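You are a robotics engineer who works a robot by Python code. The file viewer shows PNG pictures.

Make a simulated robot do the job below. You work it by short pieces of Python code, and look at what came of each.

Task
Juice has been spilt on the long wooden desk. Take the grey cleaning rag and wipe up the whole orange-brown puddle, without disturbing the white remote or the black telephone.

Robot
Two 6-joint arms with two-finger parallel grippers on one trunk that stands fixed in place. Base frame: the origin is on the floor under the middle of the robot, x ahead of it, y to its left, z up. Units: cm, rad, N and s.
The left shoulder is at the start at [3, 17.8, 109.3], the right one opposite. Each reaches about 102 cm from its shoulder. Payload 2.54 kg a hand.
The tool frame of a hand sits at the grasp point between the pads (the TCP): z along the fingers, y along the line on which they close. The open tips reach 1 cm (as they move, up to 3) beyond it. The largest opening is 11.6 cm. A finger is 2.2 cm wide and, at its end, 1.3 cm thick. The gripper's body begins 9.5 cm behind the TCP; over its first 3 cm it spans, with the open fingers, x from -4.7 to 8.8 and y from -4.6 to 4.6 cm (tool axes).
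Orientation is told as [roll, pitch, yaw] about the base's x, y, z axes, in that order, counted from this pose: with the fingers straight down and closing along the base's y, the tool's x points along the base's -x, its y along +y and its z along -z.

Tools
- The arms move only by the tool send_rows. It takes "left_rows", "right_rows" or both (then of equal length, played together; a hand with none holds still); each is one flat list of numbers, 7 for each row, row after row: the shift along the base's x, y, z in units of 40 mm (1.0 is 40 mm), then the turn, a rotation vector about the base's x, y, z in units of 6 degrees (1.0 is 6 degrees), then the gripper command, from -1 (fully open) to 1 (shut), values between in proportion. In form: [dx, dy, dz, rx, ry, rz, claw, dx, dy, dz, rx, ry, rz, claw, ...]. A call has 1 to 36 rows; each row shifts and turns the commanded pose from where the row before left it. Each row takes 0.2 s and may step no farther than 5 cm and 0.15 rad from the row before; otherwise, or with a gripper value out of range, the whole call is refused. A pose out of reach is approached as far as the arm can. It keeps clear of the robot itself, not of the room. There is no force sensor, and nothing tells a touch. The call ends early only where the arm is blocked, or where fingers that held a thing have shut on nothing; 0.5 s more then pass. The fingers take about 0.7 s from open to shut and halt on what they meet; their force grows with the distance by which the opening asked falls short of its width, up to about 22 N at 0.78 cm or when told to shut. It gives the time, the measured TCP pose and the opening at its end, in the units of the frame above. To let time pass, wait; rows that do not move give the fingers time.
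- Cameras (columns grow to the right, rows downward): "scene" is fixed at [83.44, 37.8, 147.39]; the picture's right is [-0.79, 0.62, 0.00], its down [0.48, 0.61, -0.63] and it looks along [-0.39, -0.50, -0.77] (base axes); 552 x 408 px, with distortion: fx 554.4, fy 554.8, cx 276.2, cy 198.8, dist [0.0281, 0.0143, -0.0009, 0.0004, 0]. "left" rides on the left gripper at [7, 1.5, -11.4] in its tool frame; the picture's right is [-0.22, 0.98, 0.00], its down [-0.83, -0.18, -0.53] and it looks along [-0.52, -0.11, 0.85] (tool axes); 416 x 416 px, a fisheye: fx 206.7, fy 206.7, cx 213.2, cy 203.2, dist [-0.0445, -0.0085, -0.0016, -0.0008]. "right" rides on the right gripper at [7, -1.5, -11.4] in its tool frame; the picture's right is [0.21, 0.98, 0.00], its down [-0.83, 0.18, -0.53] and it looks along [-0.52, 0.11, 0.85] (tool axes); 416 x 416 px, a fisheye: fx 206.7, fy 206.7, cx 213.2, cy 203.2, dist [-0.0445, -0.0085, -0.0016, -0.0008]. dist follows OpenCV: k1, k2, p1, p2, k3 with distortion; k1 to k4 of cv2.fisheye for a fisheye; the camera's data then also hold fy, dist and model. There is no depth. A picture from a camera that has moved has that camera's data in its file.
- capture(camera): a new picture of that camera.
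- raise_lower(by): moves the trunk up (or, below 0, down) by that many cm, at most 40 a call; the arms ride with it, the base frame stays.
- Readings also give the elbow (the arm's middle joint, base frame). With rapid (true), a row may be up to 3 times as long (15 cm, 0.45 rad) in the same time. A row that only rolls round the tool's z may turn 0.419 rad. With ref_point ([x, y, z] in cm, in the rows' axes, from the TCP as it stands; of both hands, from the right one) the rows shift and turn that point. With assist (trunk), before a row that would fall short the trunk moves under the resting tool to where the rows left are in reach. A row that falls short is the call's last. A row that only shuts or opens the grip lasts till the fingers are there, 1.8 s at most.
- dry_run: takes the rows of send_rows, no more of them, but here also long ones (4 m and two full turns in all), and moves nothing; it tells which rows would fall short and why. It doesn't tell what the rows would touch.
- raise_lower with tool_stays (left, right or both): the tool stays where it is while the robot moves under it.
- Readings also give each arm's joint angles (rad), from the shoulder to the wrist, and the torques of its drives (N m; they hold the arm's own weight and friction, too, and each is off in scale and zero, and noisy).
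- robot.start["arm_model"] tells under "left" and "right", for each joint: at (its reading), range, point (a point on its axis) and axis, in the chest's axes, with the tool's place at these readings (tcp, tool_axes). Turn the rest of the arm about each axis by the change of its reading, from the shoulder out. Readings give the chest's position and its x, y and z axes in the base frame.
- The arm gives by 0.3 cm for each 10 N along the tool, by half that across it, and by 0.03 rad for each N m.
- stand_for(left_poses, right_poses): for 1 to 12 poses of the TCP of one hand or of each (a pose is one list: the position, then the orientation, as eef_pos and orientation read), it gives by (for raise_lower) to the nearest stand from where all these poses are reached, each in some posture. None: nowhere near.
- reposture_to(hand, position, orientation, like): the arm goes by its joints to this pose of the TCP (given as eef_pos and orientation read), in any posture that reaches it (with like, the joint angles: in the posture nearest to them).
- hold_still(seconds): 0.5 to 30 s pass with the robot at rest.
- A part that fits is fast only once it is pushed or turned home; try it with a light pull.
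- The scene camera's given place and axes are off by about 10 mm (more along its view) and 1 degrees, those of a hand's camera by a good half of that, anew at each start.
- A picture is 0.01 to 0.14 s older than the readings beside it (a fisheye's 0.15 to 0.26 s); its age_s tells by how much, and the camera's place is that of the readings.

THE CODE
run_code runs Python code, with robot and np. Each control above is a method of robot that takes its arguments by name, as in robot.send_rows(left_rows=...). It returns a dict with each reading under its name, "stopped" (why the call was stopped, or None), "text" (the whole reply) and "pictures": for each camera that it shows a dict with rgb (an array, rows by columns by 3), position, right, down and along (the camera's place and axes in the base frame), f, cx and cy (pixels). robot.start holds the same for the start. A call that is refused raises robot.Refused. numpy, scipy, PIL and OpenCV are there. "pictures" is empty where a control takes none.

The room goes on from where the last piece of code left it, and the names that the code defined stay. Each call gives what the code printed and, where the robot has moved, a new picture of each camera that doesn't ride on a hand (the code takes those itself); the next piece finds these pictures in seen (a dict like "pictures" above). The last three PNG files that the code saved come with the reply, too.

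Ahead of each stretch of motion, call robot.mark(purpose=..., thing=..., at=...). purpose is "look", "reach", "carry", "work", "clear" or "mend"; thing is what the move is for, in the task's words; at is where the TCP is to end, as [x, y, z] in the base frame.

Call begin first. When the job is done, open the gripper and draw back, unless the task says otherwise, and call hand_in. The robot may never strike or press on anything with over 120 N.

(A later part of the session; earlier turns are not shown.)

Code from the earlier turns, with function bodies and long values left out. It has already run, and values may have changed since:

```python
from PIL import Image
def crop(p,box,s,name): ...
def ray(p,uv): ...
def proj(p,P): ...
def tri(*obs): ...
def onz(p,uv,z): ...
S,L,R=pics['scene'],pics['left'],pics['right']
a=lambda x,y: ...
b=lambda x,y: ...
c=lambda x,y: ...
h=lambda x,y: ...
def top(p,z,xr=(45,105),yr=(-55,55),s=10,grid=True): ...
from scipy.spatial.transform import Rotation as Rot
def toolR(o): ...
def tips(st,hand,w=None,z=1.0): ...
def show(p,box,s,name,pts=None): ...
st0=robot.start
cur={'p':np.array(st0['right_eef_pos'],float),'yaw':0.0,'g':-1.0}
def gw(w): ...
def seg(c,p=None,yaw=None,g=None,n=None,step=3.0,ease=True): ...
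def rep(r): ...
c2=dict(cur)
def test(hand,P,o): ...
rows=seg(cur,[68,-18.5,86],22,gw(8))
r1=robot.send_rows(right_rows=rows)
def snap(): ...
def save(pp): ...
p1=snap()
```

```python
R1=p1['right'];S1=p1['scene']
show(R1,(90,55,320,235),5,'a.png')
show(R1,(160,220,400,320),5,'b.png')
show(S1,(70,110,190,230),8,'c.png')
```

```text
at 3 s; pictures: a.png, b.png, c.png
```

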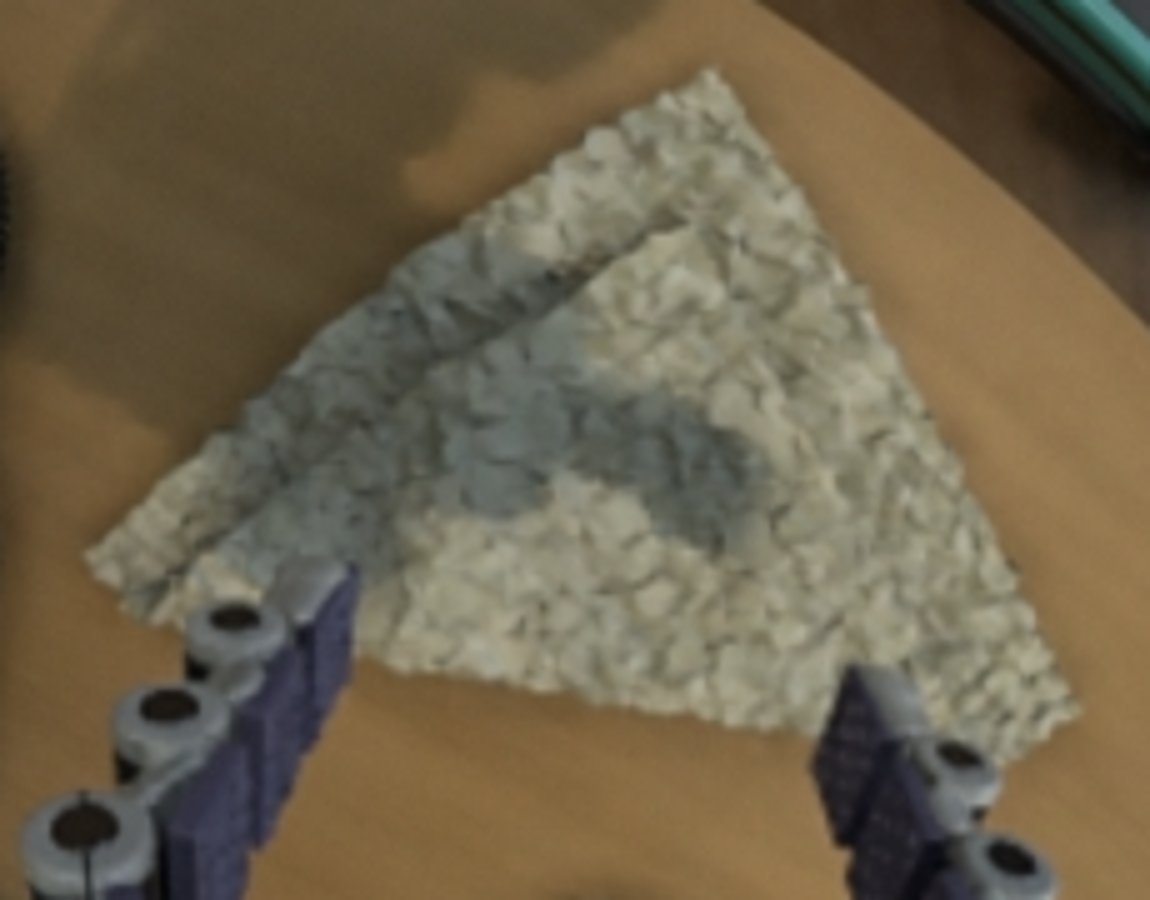

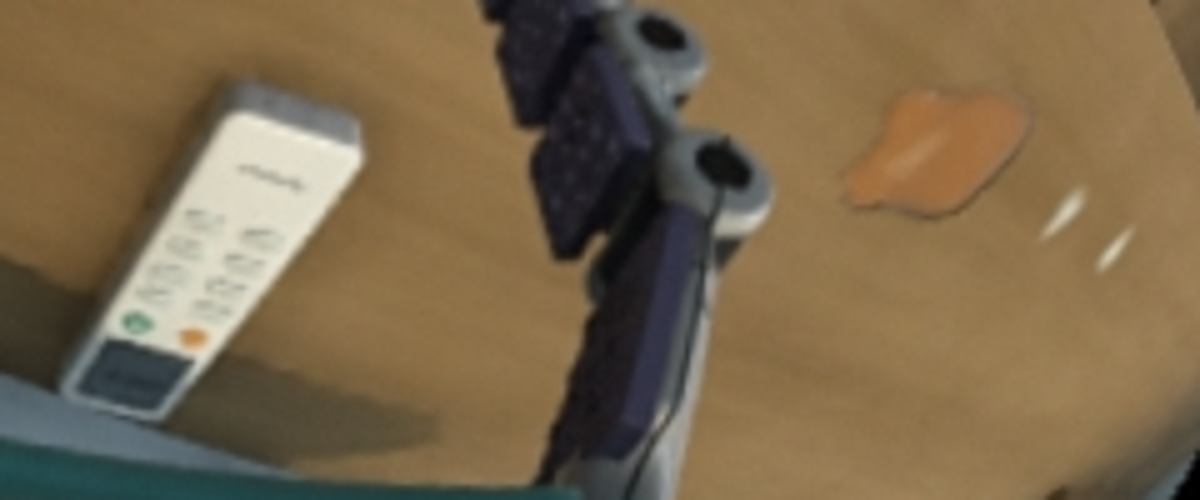

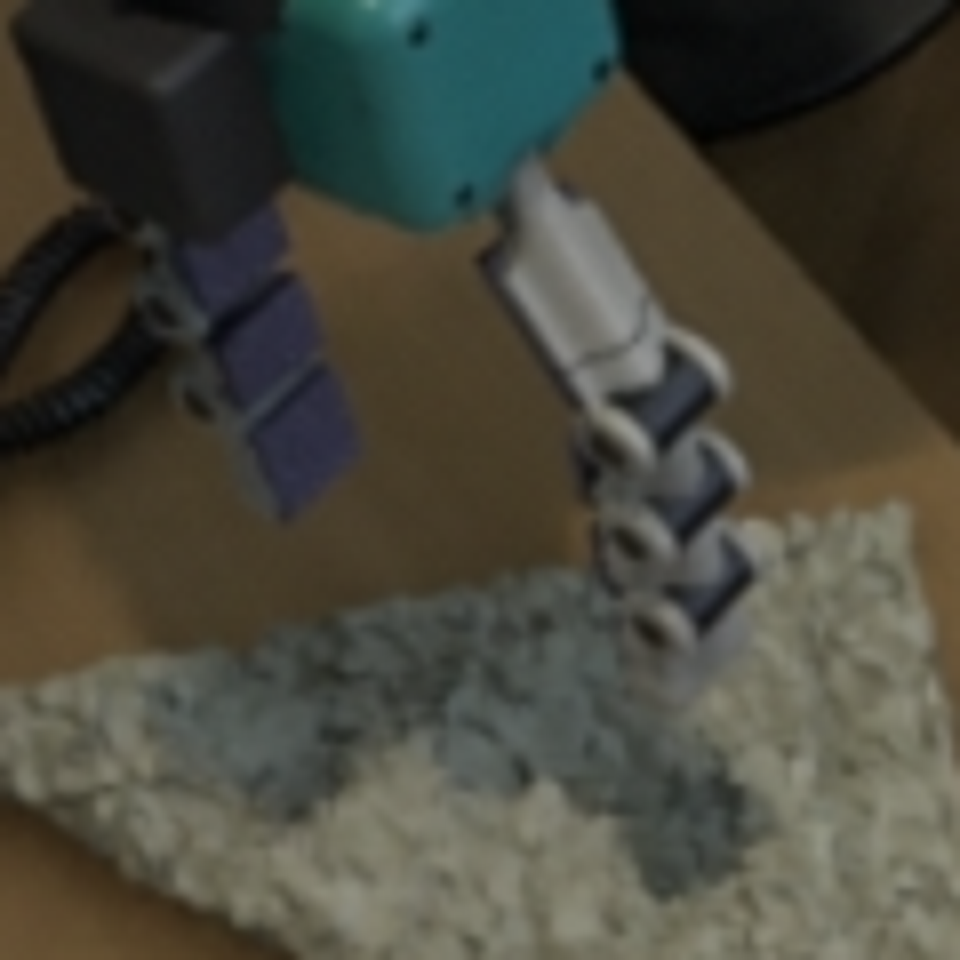

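```python
from scipy.optimize import least_squares
def mk(x0,y0,s): return lambda x,y:(x0+x/s-.5,y0+y/s-.5)
a1=mk(90,55,5);b1=mk(160,220,5);c1=mk(70,110,8);ra=mk(40,150,4);lb=mk(60,140,4);sc=mk(180,0,3)
def corr(p,d):
    M=np.c_[p['right'],p['down'],p['along']];U,_,V=np.linalg.svd(M);M=U@V
    q=dict(p);q['position']=np.array(p['position'])+M@d[:3];M=M@Rot.from_rotvec(np.radians(d[3:])).as_matrix()
    q['right'],q['down'],q['along']=M.T;return q
views={'S':(S,0),'L':(L,1),'R':(R,2),'R1':(R1,2)}
pts={
'apex':{'S':a(716,162),'R':b(357,92),'L':c(90,172),'R1':a1(712,66)},
'cy+':{'S':a(823,632),'R':b(838,377),'R1':a1(1082,712)},
'cy-':{'S':a(114,290),'R':b(128,490),'R1':a1(83,557)},
'orange':{'S':h(77,685),'R':b(607,779),'L':c(459,464),'R1':b1(193,339)},
'green':{'S':h(59,663),'R':b(563,778),'L':c(438,468),'R1':b1(137,323)},
'logo':{'S':h(187,584),'R':b(602,659),'R1':b1(272,177)},
'ptip':{'S':h(499,684),'L':c(561,228),'R1':b1(903,95)},
'w1':{'R':h(716,477),'L':c(912,148),'R1':b1(1066,212)},
'w2':{'R':h(752,478),'L':c(1097,99),'R1':b1(1114,251)},
}
# fingertip corners: (view, state, hand, x, side, key of extension, uv)
fo=[('R',st0,'right',1.1,-1,0,ra(378,86)),('R',st0,'right',-1.1,-1,0,ra(379,186)),('R',st0,'right',1.1,1,0,ra(977,203)),('R',st0,'right',-1.1,1,0,ra(937,288)),
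('L',st0,'left',1.1,-1,0,lb(331,209)),('L',st0,'left',-1.1,-1,0,lb(375,303)),('L',st0,'left',1.1,1,0,lb(1010,81)),('L',st0,'left',-1.1,1,0,lb(1008,191)),
('R1',r1,'right',1.1,-1,1,a1(359,566)),('R1',r1,'right',-1.1,-1,1,a1(350,655)),('R1',r1,'right',1.1,1,1,a1(848,665)),('R1',r1,'right',-1.1,1,1,a1(811,765)),
('S',st0,'right',1.1,-1,0,sc(108,135)),('S',st0,'right',-1.1,-1,0,sc(71,150)),('S',st0,'left',1.1,-1,0,sc(785,619)),('S',st0,'left',-1.1,-1,0,sc(751,643)),
('S',r1,'right',1.1,-1,1,c1(362,450)),('S',r1,'right',-1.1,-1,1,c1(285,524))]
names=list(pts)
P0=np.array([tri(*[(views[v][0],uv) for v,uv in pts[n].items()])[0] for n in names])
def res(x,verbose=False):
    D=x[:18].reshape(3,6);ext=[x[18],x[19]];zd=x[20];dw=[x[21],x[22]];P=x[23:].reshape(-1,3)
    V={k:corr(p,D[i]) for k,(p,i) in views.items()};r=[]
    r+=list(D[0]/[.8,.8,1.5,.8,.8,.8])+list(D[1]/.5)+list(D[2]/.5)+[(ext[0]-1)/.3,(ext[1]-2)/1,dw[0]/.2,dw[1]/.2]
    for n,Pn in zip(names,P):
        for v,uv in pts[n].items():
            e=proj(V[v],Pn)[0]-uv;r+=list(e/(1.5 if n=='ptip' else .6))
            if verbose:print(n,v,e.round(1))
        if n in('ptip','w1','w2'):r.append((Pn[2]-zd-.05)/.15)
        if n in('apex','cy+','cy-'):r.append((Pn[2]-zd-.4)/.3)
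    for v,s,hd,xx,side,k,uv in fo:
        Pt=np.array(s[hd+'_eef_pos'])+toolR(s[hd+'_orientation'])@np.array([xx,side*(s[hd+'_grip_width']+dw[k])/2,ext[k]])
        e=proj(V[v],Pt)[0]-uv;r+=list(e/1.2)
        if verbose:print('tip',v,hd,e.round(1))
    return np.array(r)
x0=np.r_[np.zeros(18),1,2,75,0,0,P0.ravel()]
sol=least_squares(res,x0,loss='soft_l1');res(sol.x,True)
sd=np.sqrt(np.diag(np.linalg.inv(sol.jac.T@sol.jac)))
D=sol.x[:18].reshape(3,6);print(D.round(2));print(sol.x[18:23].round(2),sd[18:23].round(2))
for n,Pn in zip(names,sol.x[23:].reshape(-1,3)):print(n,Pn.round(2))
```

```text
apex S [-0.1  0.6]
apex R [-0.4  0.6]
apex L [0.1 0.1]
apex R1 [ 0.4 -0.6]
cy+ S [ 0.3 -0.1]
cy+ R [0.1 0.2]
cy+ R1 [-0.4  0. ]
cy- S [-0.2 -0.1]
cy- R [ 0.3 -0. ]
cy- R1 [ 0.  -0.1]
orange S [ 0.  -0.1]
orange R [0.4 0.2]
orange L [0.1 0.2]
orange R1 [-0.2 -0.3]
green S [0.1 0.1]
green R [0.  0.3]
green L [-0.2 -0.2]
green R1 [-0.1  0. ]
logo S [-0.1  0. ]
logo R [-0.3 -0.1]
logo R1 [0.2 0.1]
ptip S [-0.  -0.1]
ptip L [-0.  -0.5]
ptip R1 [-0.1  0.4]
w1 R [-0.  -0.4]
w1 L [0. 0.]
w1 R1 [-0.1  0.1]
w2 R [ 0.4 -0. ]
w2 L [-0.1  0.1]
w2 R1 [-0.1 -0. ]
tip R right [0.9 0.3]
tip R right [ 0.  -0.1]
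tip R right [-0.2 -0.3]
tip R right [ 0.1 -0.1]
tip L left [ 0.1 -0.6]
tip L left [0. 1.]
tip L left [-0.3 -0.5]
tip L left [-0.   0.3]
tip R1 right [ 0.2 -0.7]
tip R1 right [-0.5  5.2]
tip R1 right [ 0.1 -1. ]
tip R1 right [-0.5  0.6]
tip S right [ 0.3 -1.2]
tip S right [ 0.2 -0.8]
tip S left [ 0.1 -0.3]
tip S left [-1.5  0.6]
tip S right [0.2 0.2]
tip S right [-0.   0.3]
[[-0.19  0.5   0.98 -0.39 -0.47 -0.68]
 [-1.12  0.34  0.56 -0.22 -0.04 -0.17]
 [ 0.42 -0.24 -1.46 -0.33 -0.07 -0.11]]
[ 0.94  2.48 75.    0.21  0.08] [0.27 0.3  0.33 0.15 0.13]
apex [ 57.98 -22.53  75.25]
cy+ [65.13 -4.35 75.4 ]
cy- [ 76.62 -29.54  75.42]
orange [89.38 -6.86 76.79]
green [89.72 -9.02 76.85]
logo [80.33 -9.48 76.75]
ptip [66.69  9.34 75.05]
w1 [65.25 28.29 75.08]
w2 [64.6  38.58 75.03]
at 3 s; pictures: none, as the robot has not moved
```

```python
ZD=75.0
ci={'scene':0,'left':1,'right':2}
def cc(pp,n): return corr(pp[n],D[ci[n]])
for n in ci: Image.fromarray(top(cc(p1,n),ZD,(50,95),(-45,45),12)).save('t_'+n+'.png')
```

```text
at 3 s; pictures: t_scene.png, t_left.png, t_right.png
```

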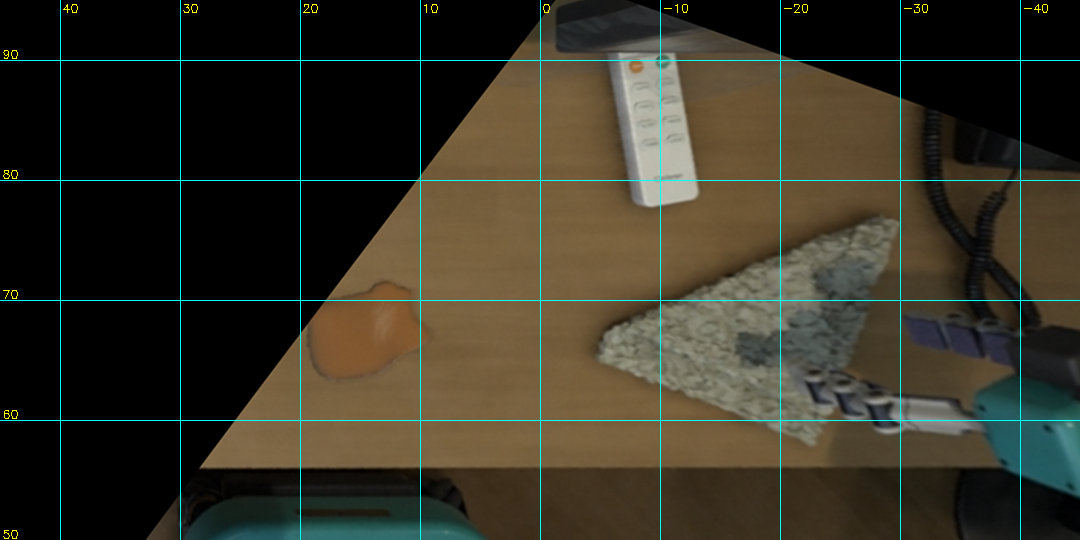

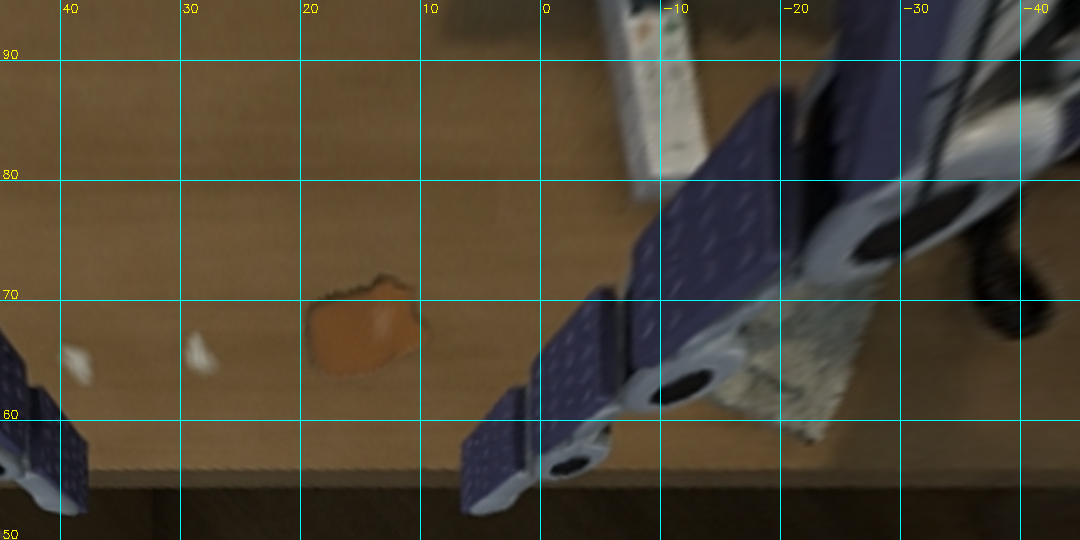

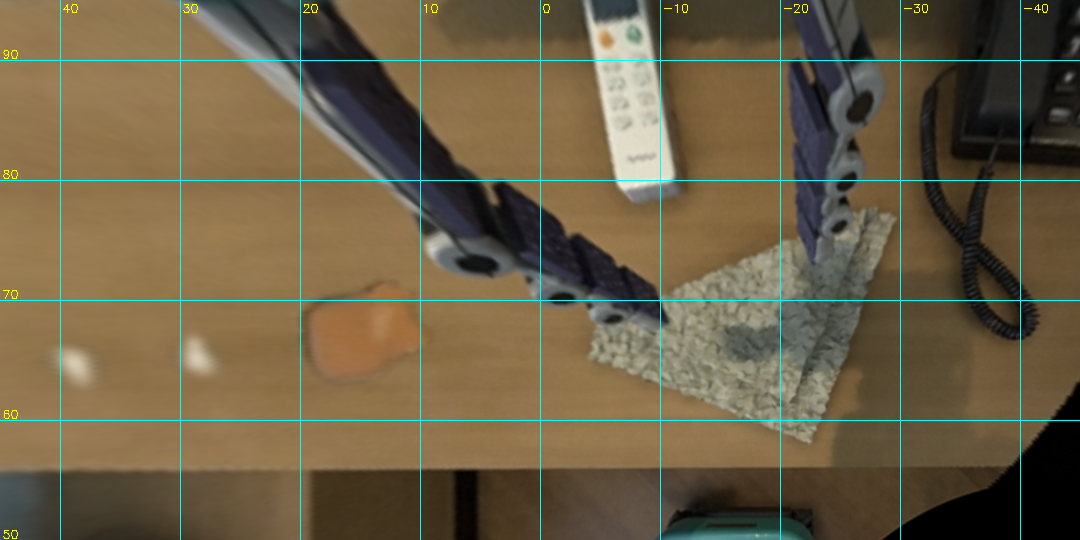

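```python
robot.mark(purpose='reach',thing='grey cleaning rag',at=[68,-17.7,78.1])
rows=seg(cur,[68,-17.7,78.1],22,gw(7),n=6)
r2=robot.send_rows(right_rows=rows);rep(r2)
p2=snap()
show(p2['scene'],(40,120,240,300),5,'a.png');show(p2['right'],(0,0,416,416),2,'b.png')
```

```text
stopped None
clock 4.9
right_eef_pos [67.77, -17.85, 78.4]
right_orientation [-0.002, 0.002, 0.384]
right_grip_width 6.86
right_joint angles [-0.003, 1.08, 0.0, 2.34, -0.003, 1.569, -0.38]
right_joint torques [-0.07, -21.43, 0.41, -8.47, 0.08, 0.11, -0.23]
chest position [0.38, 0.1, 109.11]
at 5 s; pictures: scene, a.png, b.png
```

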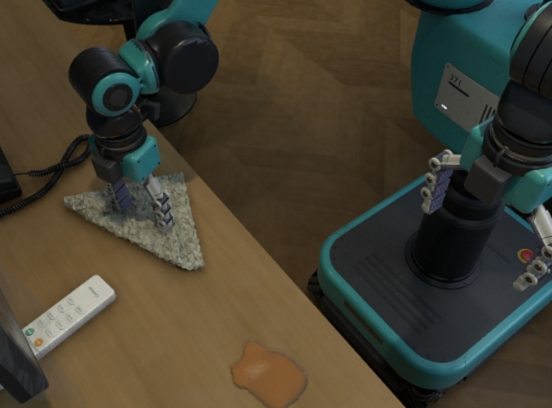

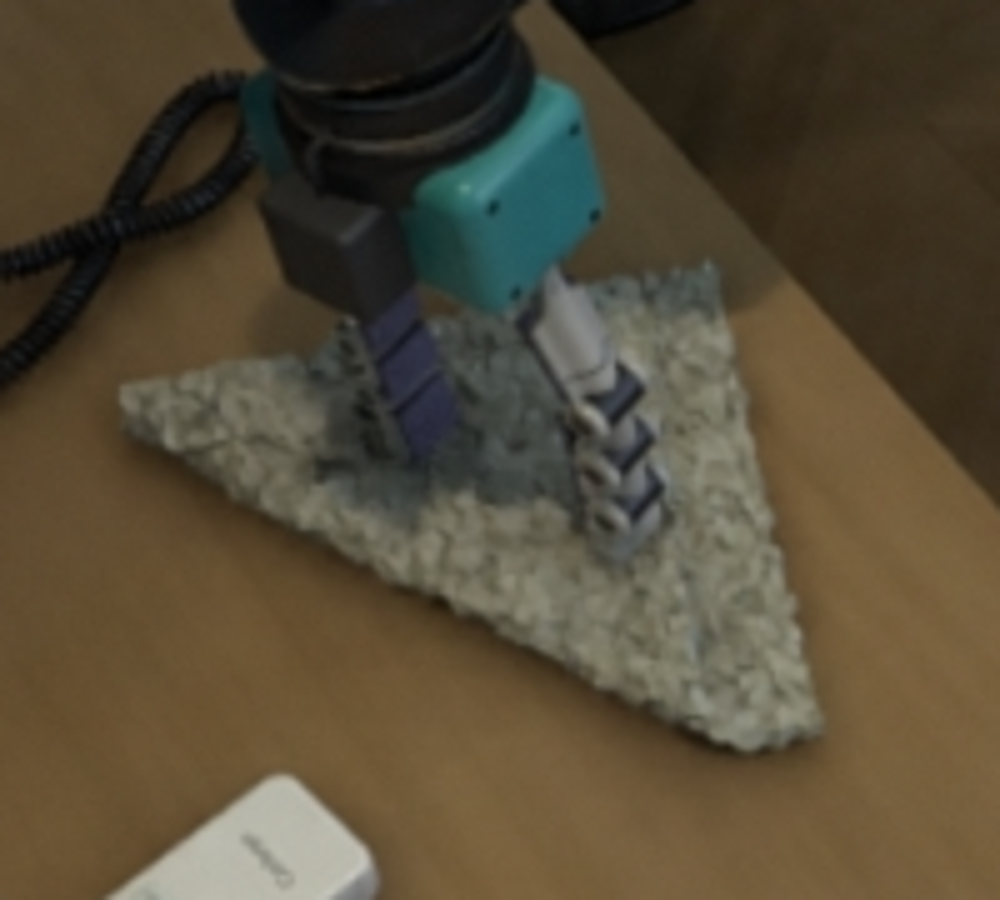

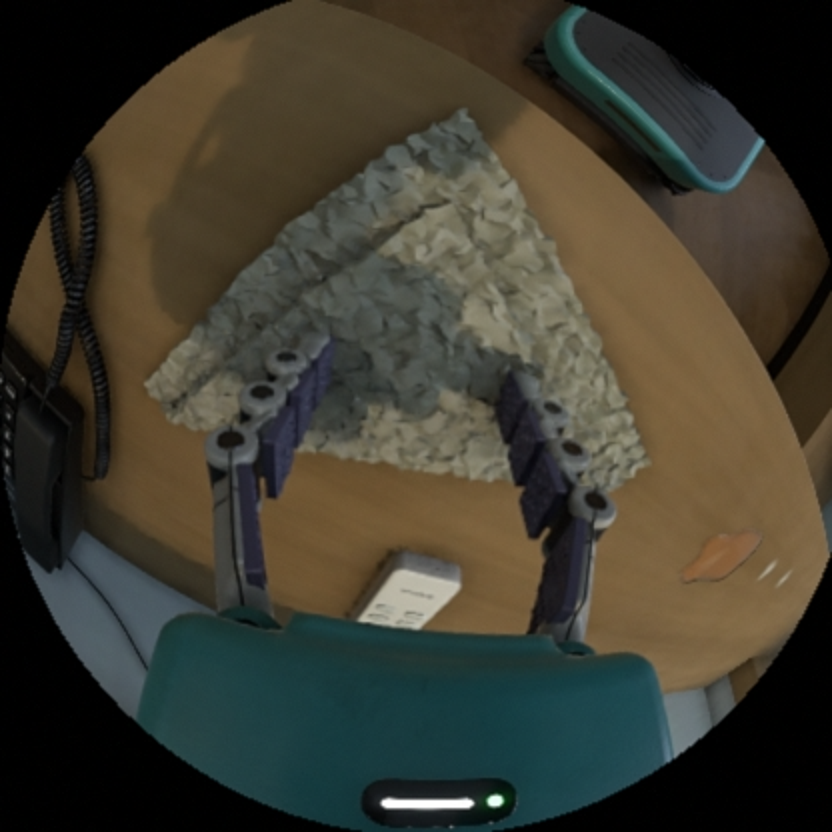

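```python
robot.mark(purpose='reach',thing='grey cleaning rag',at=[68,-17.7,77.8])
rows=seg(cur,[68,-17.7,77.8],g=gw(6.6),n=1)+seg(cur,g=1,n=6,ease=False)+seg(cur,n=1)
r3=robot.send_rows(right_rows=rows);rep(r3)
p3=snap()
show(p3['scene'],(40,120,240,300),5,'a.png');show(p3['right'],(0,0,416,416),2,'b.png')
```

```text
stopped None
clock 7.9
right_eef_pos [67.77, -17.89, 78.38]
right_orientation [-0.001, 0.004, 0.385]
right_grip_width 0.96
right_joint angles [-0.002, 1.082, 0.0, 2.339, -0.003, 1.571, -0.382]
right_joint torques [0.6, -19.54, 0.44, -6.64, -0.01, 0.16, -0.26]
chest position [0.23, -0.01, 109.12]
at 8 s; pictures: scene, a.png, b.png
```

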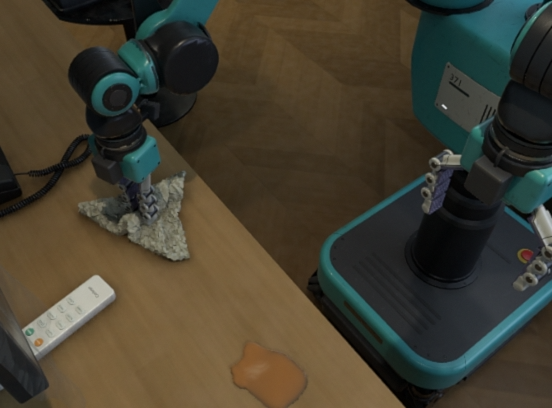

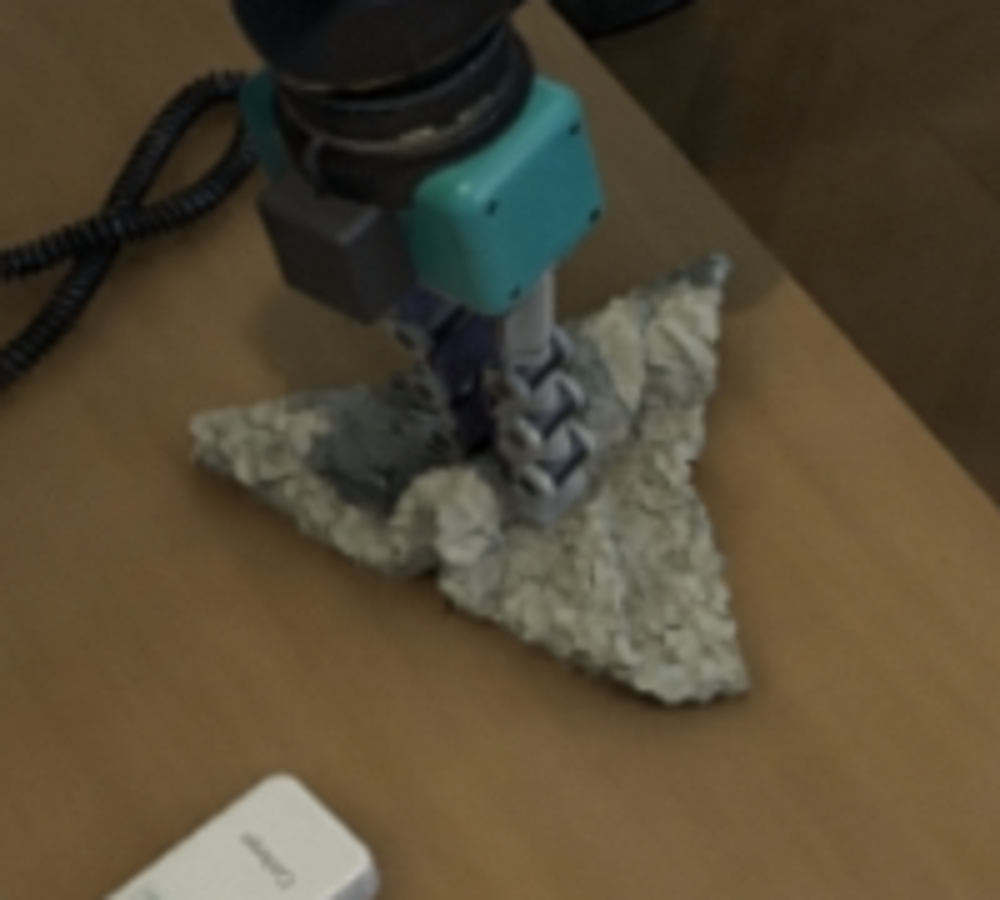

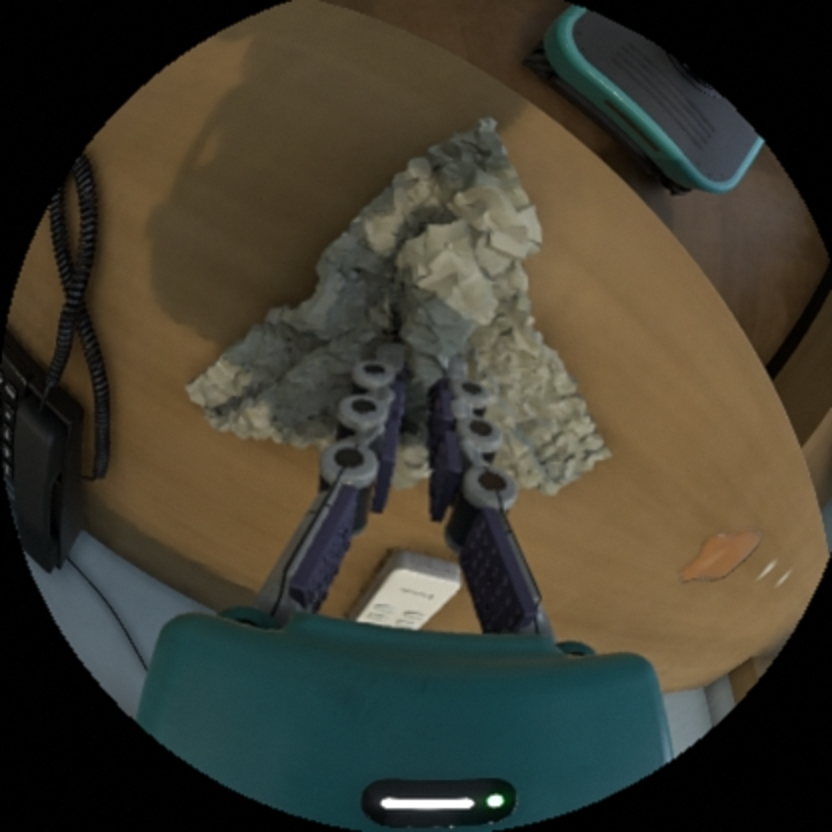

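```python
from scipy.interpolate import PchipInterpolator
cur['lean']=0.
def ori(yaw,lean): return Rot.from_euler('xyz',[0,-lean,yaw],degrees=True)
def rows_from(c,poses):
    rows=[]
    for x,y,z,yaw,lean,g in poses:
        p=np.array([x,y,z]);rv=(ori(yaw,lean)*ori(c['yaw'],c['lean']).inv()).as_rotvec()
        rows+=list((p-c['p'])/4)+list(np.degrees(rv)/6)+[np.clip(g,-1,1)]
        c.update(p=p,yaw=yaw,lean=lean,g=g)
    return [float(v) for v in rows]
def path(c,wps,step=2.5,n=None):
    W=np.array([list(c['p'])+[c['yaw'],c['lean'],c['g']]]+wps,float)
    s=np.r_[0,np.cumsum(np.maximum(np.linalg.norm(np.diff(W[:,:3],axis=0),axis=1),.3))]
    n=n or int(np.ceil(s[-1]/step))+1
    v=np.ones(n)
    if n>2: v[0]=v[-1]=.5
    t=np.cumsum(v)/v.sum()*s[-1]
    return rows_from(c,PchipInterpolator(s,W)(t))
c2=dict(cur)
rows=path(c2,[[67.5,-16.5,83.5,22,2,1],[67,-9,88,22,6,1],[66.8,4,88,22,10,1]])
print(robot.dry_run(right_rows=rows)['text'])
c3=dict(c2);print(robot.dry_run(right_rows=rows+rows_from(c3,[[67,8,78,22,10,1],[67,21,78,22,10,1],[71,20.5,78,22,10,1],[62,21,78,22,10,1]]))['text'])
robot.mark(purpose='carry',thing='grey cleaning rag',at=[66.8,4,88])
r4=robot.send_rows(right_rows=rows);cur=c2;rep(r4)
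p4=snap();save(p4)
```

```text
every row is in reach
right hand would fall short: row 17 (row 17: the arm would meet the other arm; short by 1.3 cm and 0.0 rad; the last pose is in reach with the trunk moved by -5.0 cm; with assist the robot looks for a place from which the rows are in reach)
stopped None
clock 11.1
right_eef_pos [66.74, 4.09, 88.26]
right_orientation [0.002, -0.171, 0.385]
right_grip_width 0.91
right_joint angles [-0.326, 0.86, 0.0, 2.218, 0.01, 1.396, -0.058]
right_joint torques [0.22, -20.85, 0.46, -10.05, 0.16, -0.37, -0.25]
chest position [0.33, -0.02, 109.11]
at 12 s; pictures: scene, scene.png, left.png, right.png
```

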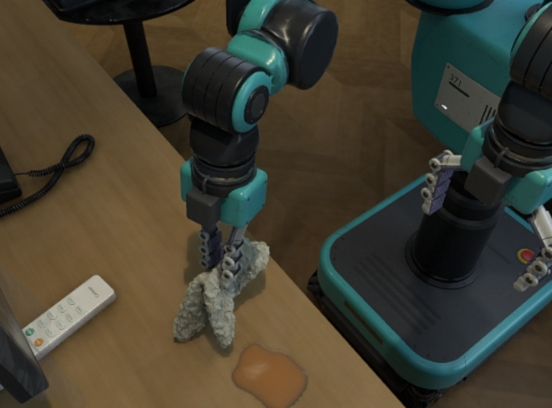

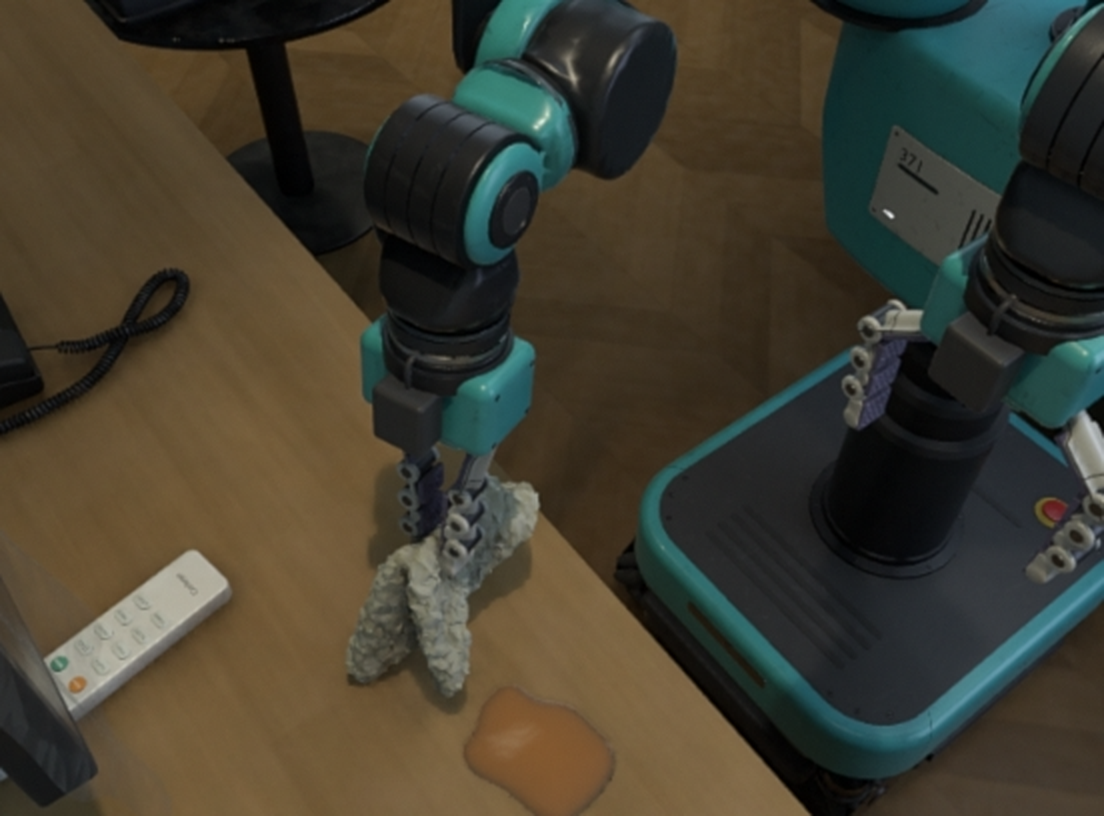

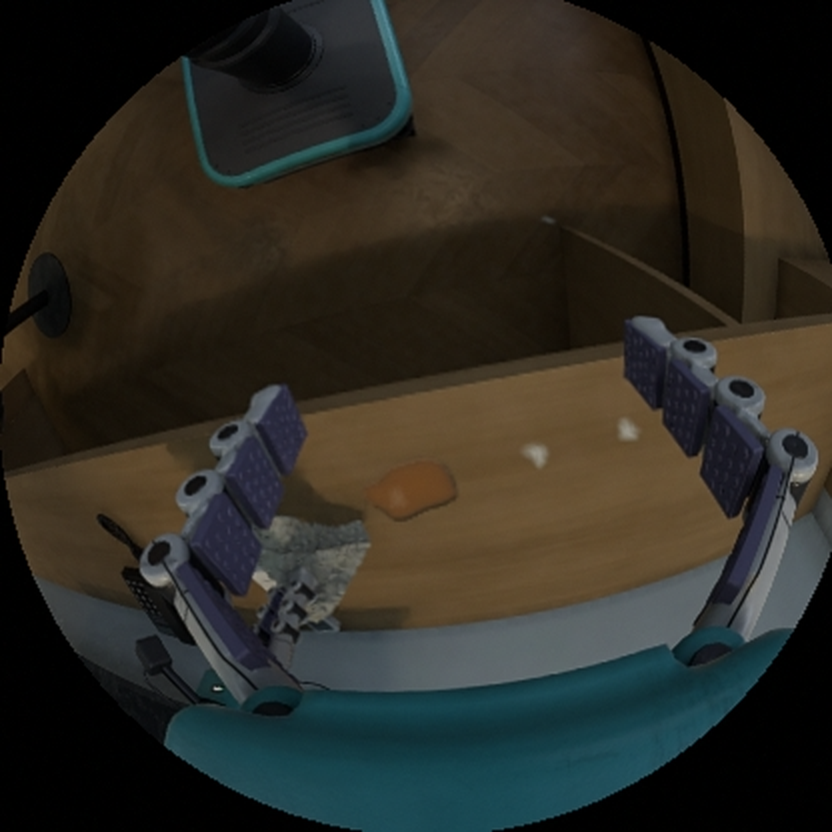

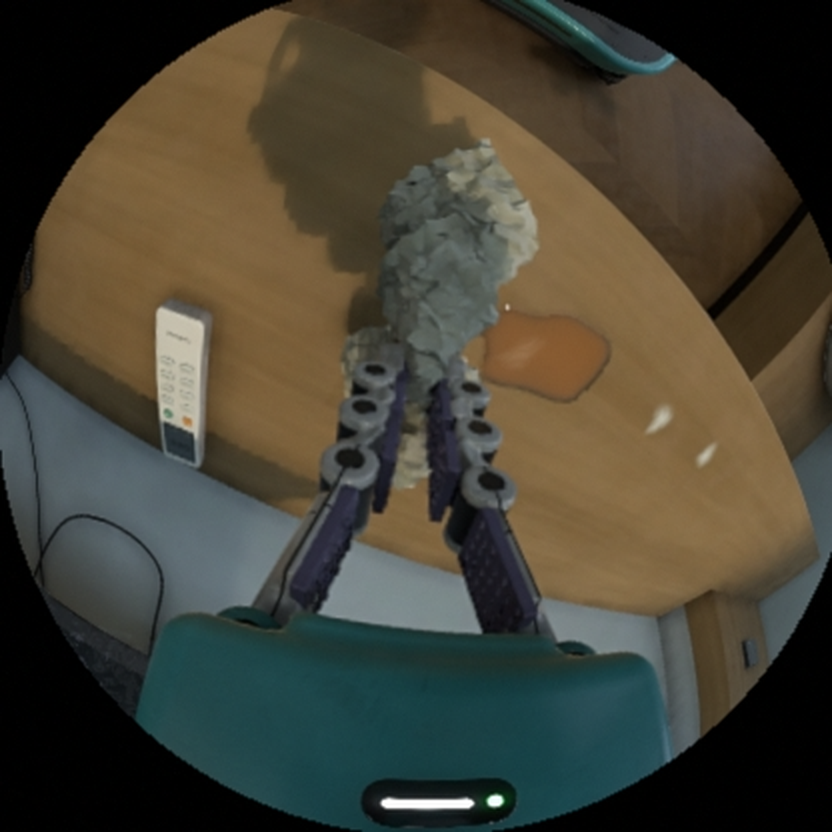

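```python
S4,L4,R4=[cc(p4,n) for n in ci]
print(tri((S4,h(448,696)),(L4,h(370,544))),tri((S4,h(468,672)),(L4,h(361,521))),onz(S4,h(357,683),75.2))
Image.fromarray(np.hstack([top(p,ZD,(54,82),(-5,32),14) for p in (S4,L4,R4)])).save('a.png')
show(p4['scene'],(150,210,320,408),5,'b.png');show(p4['left'],(100,210,250,330),6,'c.png')
```

```text
(array([70.71,  9.62, 79.04]), [0.0, 0.0]) (array([68.5 ,  8.83, 77.64]), [0.35, 0.35]) [74.4   3.51 75.2 ]
at 12 s; pictures: a.png, b.png, c.png
```

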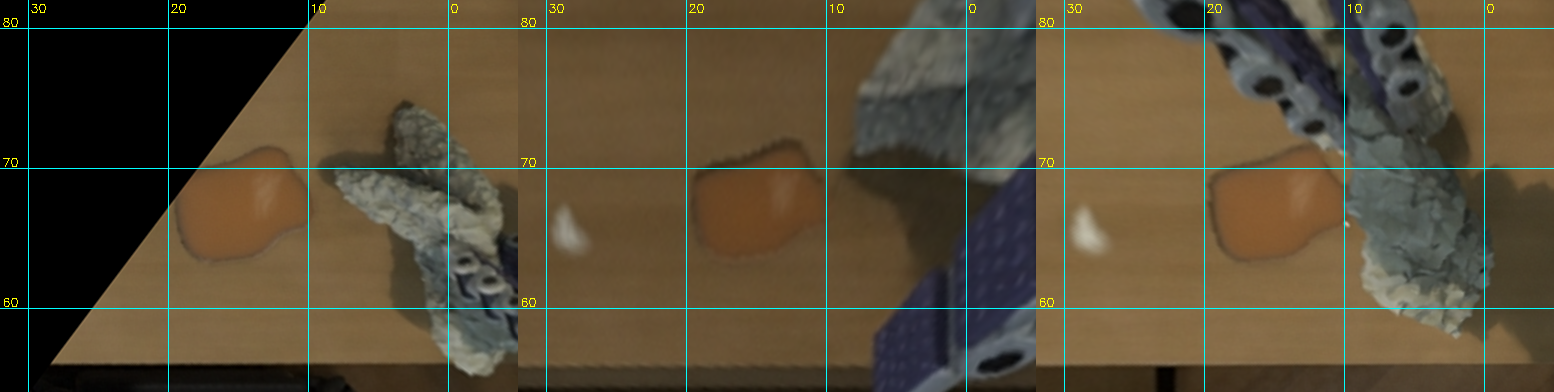

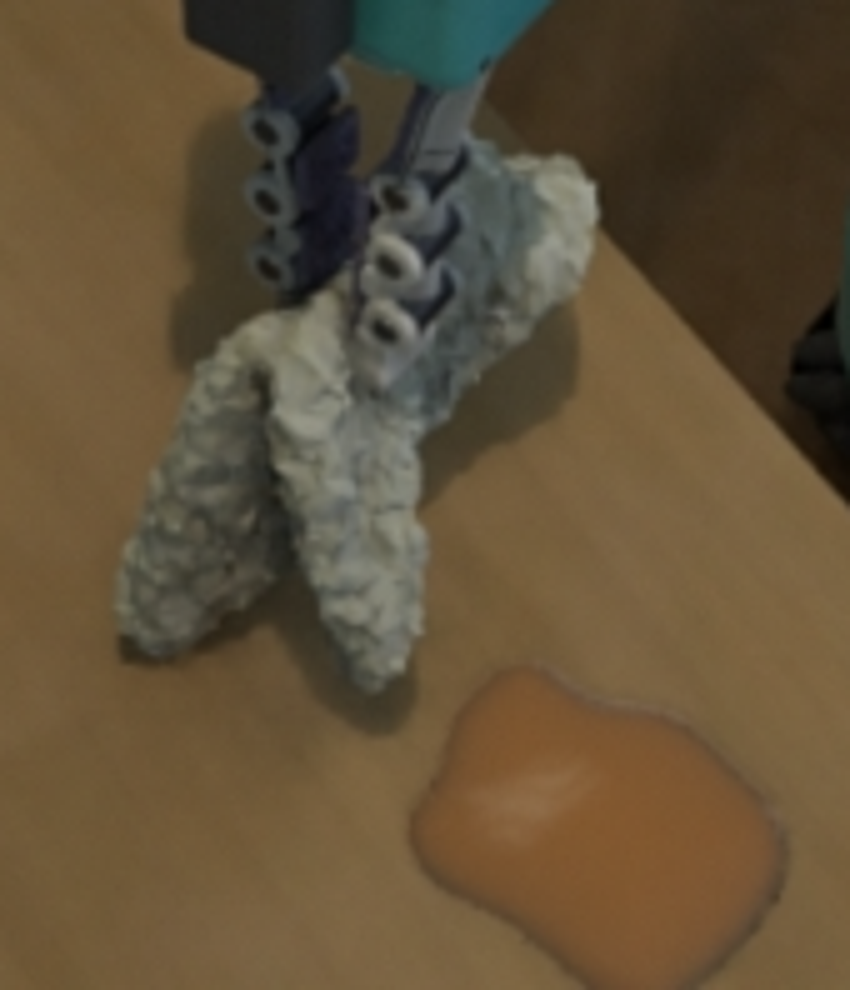

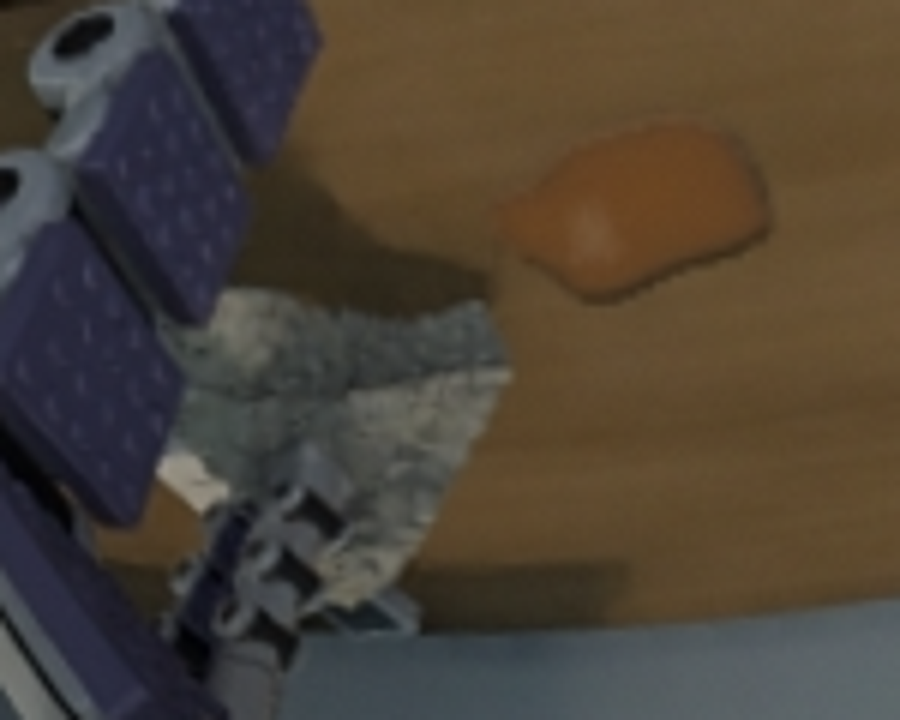

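```python
robot.mark(purpose='work',thing='orange-brown puddle',at=[66.8,10.5,79.5])
rows=path(cur,[[66.8,5,85,22,10,1],[66.8,8,81.3,22,10,1],[66.8,10.5,79.5,22,10,1]],step=1.6)
r5=robot.send_rows(right_rows=rows);rep(r5)
def look():
    pp=snap()
    show(pp['scene'],(130,210,370,408),4,'a.png');show(pp['left'],(110,190,290,320),5,'b.png');show(pp['right'],(70,40,370,300),3,'c.png')
    return pp
p5=look()
```

```text
stopped None
clock 13.6
right_eef_pos [66.78, 10.54, 79.74]
right_orientation [0.001, -0.171, 0.385]
right_grip_width 0.91
right_joint angles [-0.421, 1.075, 0.0, 2.309, -0.007, 1.396, 0.038]
right_joint torques [0.06, -22.32, 0.47, -8.96, 0.17, -0.45, -0.22]
chest position [0.33, 0.01, 109.11]
at 14 s; pictures: scene, a.png, b.png, c.png
```

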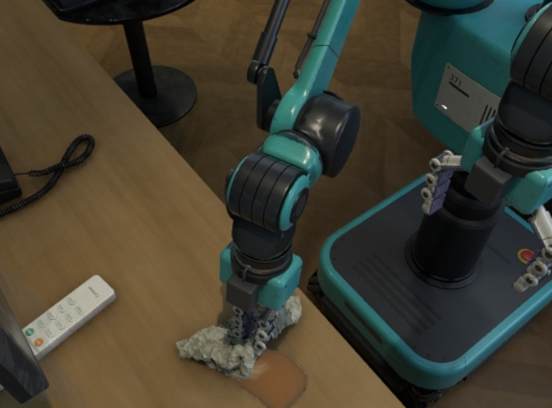

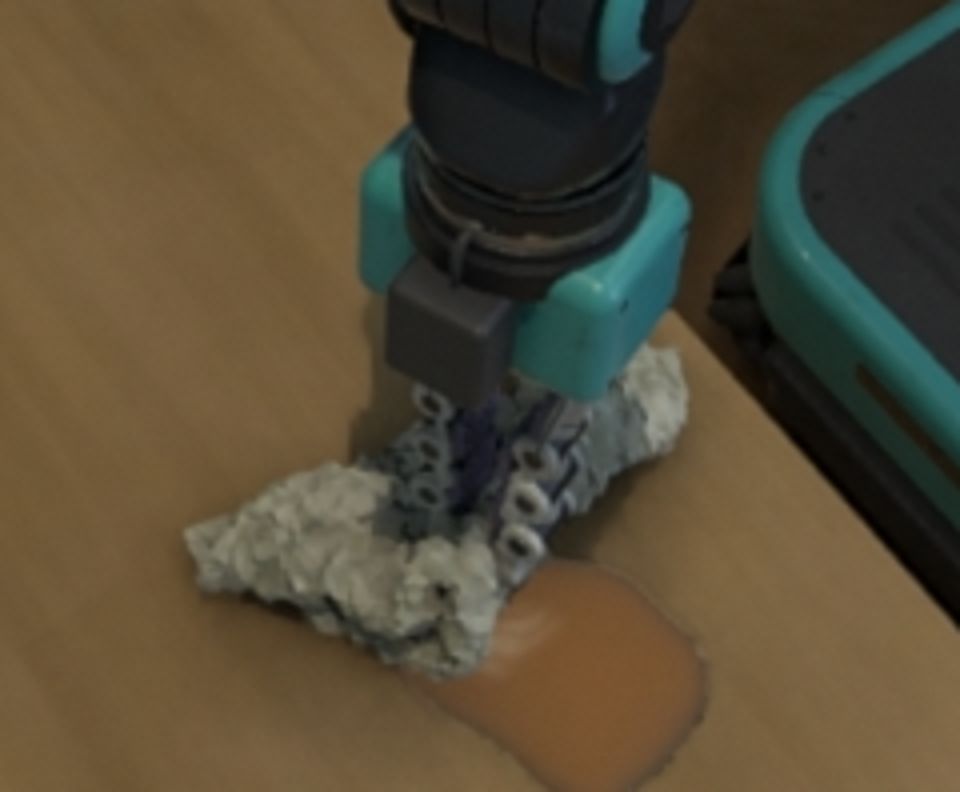

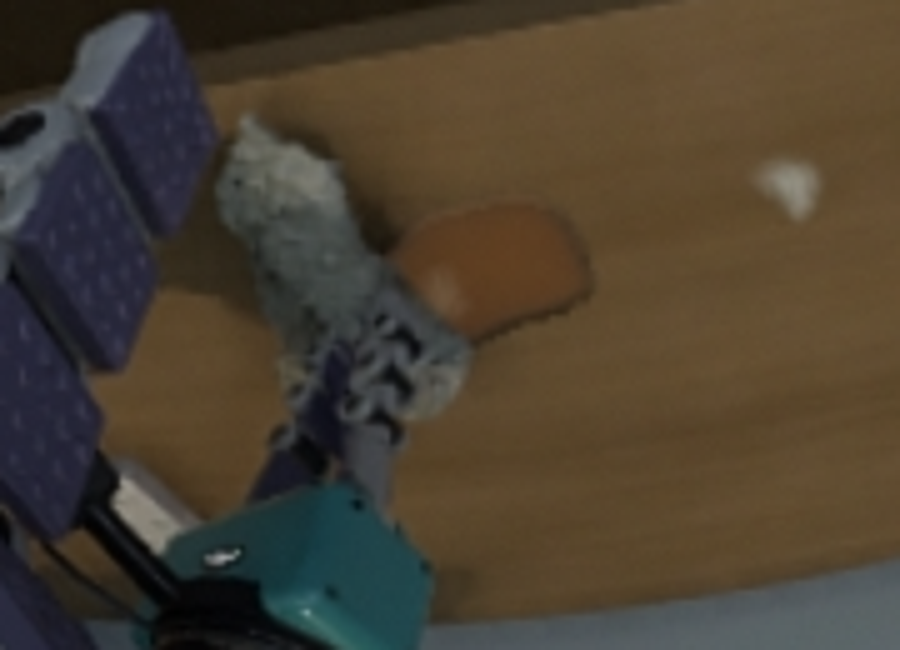

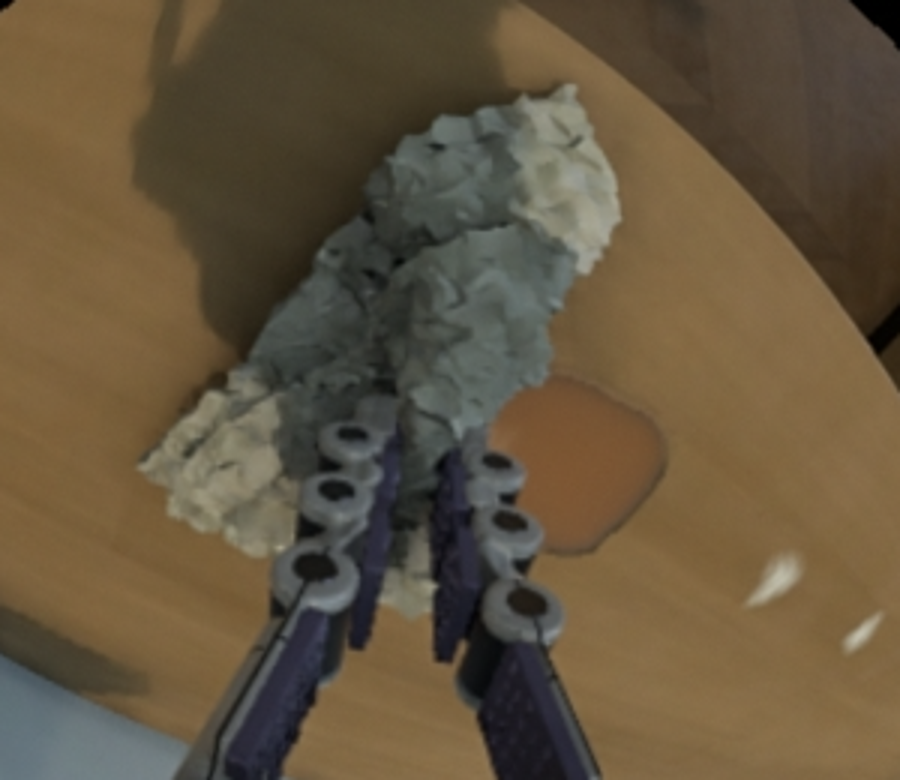

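```python
robot.mark(purpose='work',thing='orange-brown puddle',at=[66.3,20.5,78.7])
c2=dict(cur)
rows=path(c2,[[66.7,11.7,78.75,22,10,1],[66.5,15,78.7,22,10,1],[66.3,20.5,78.7,22,10,1]],step=.7)
print(robot.dry_run(right_rows=rows)['text'])
r6=robot.send_rows(right_rows=rows);cur=c2;rep(r6)
p6=look()
```

```text
every row is in reach
stopped None
clock 17.7
right_eef_pos [66.29, 20.37, 79.15]
right_orientation [-0.003, -0.169, 0.384]
right_grip_width 0.91
right_joint angles [-0.555, 1.19, 0.0, 2.19, -0.033, 1.4, 0.175]
right_joint torques [-1.14, -23.02, 0.46, -9.72, 0.55, -0.49, -0.21]
chest position [0.31, 0.01, 109.11]
at 18 s; pictures: scene, a.png, b.png, c.png
```

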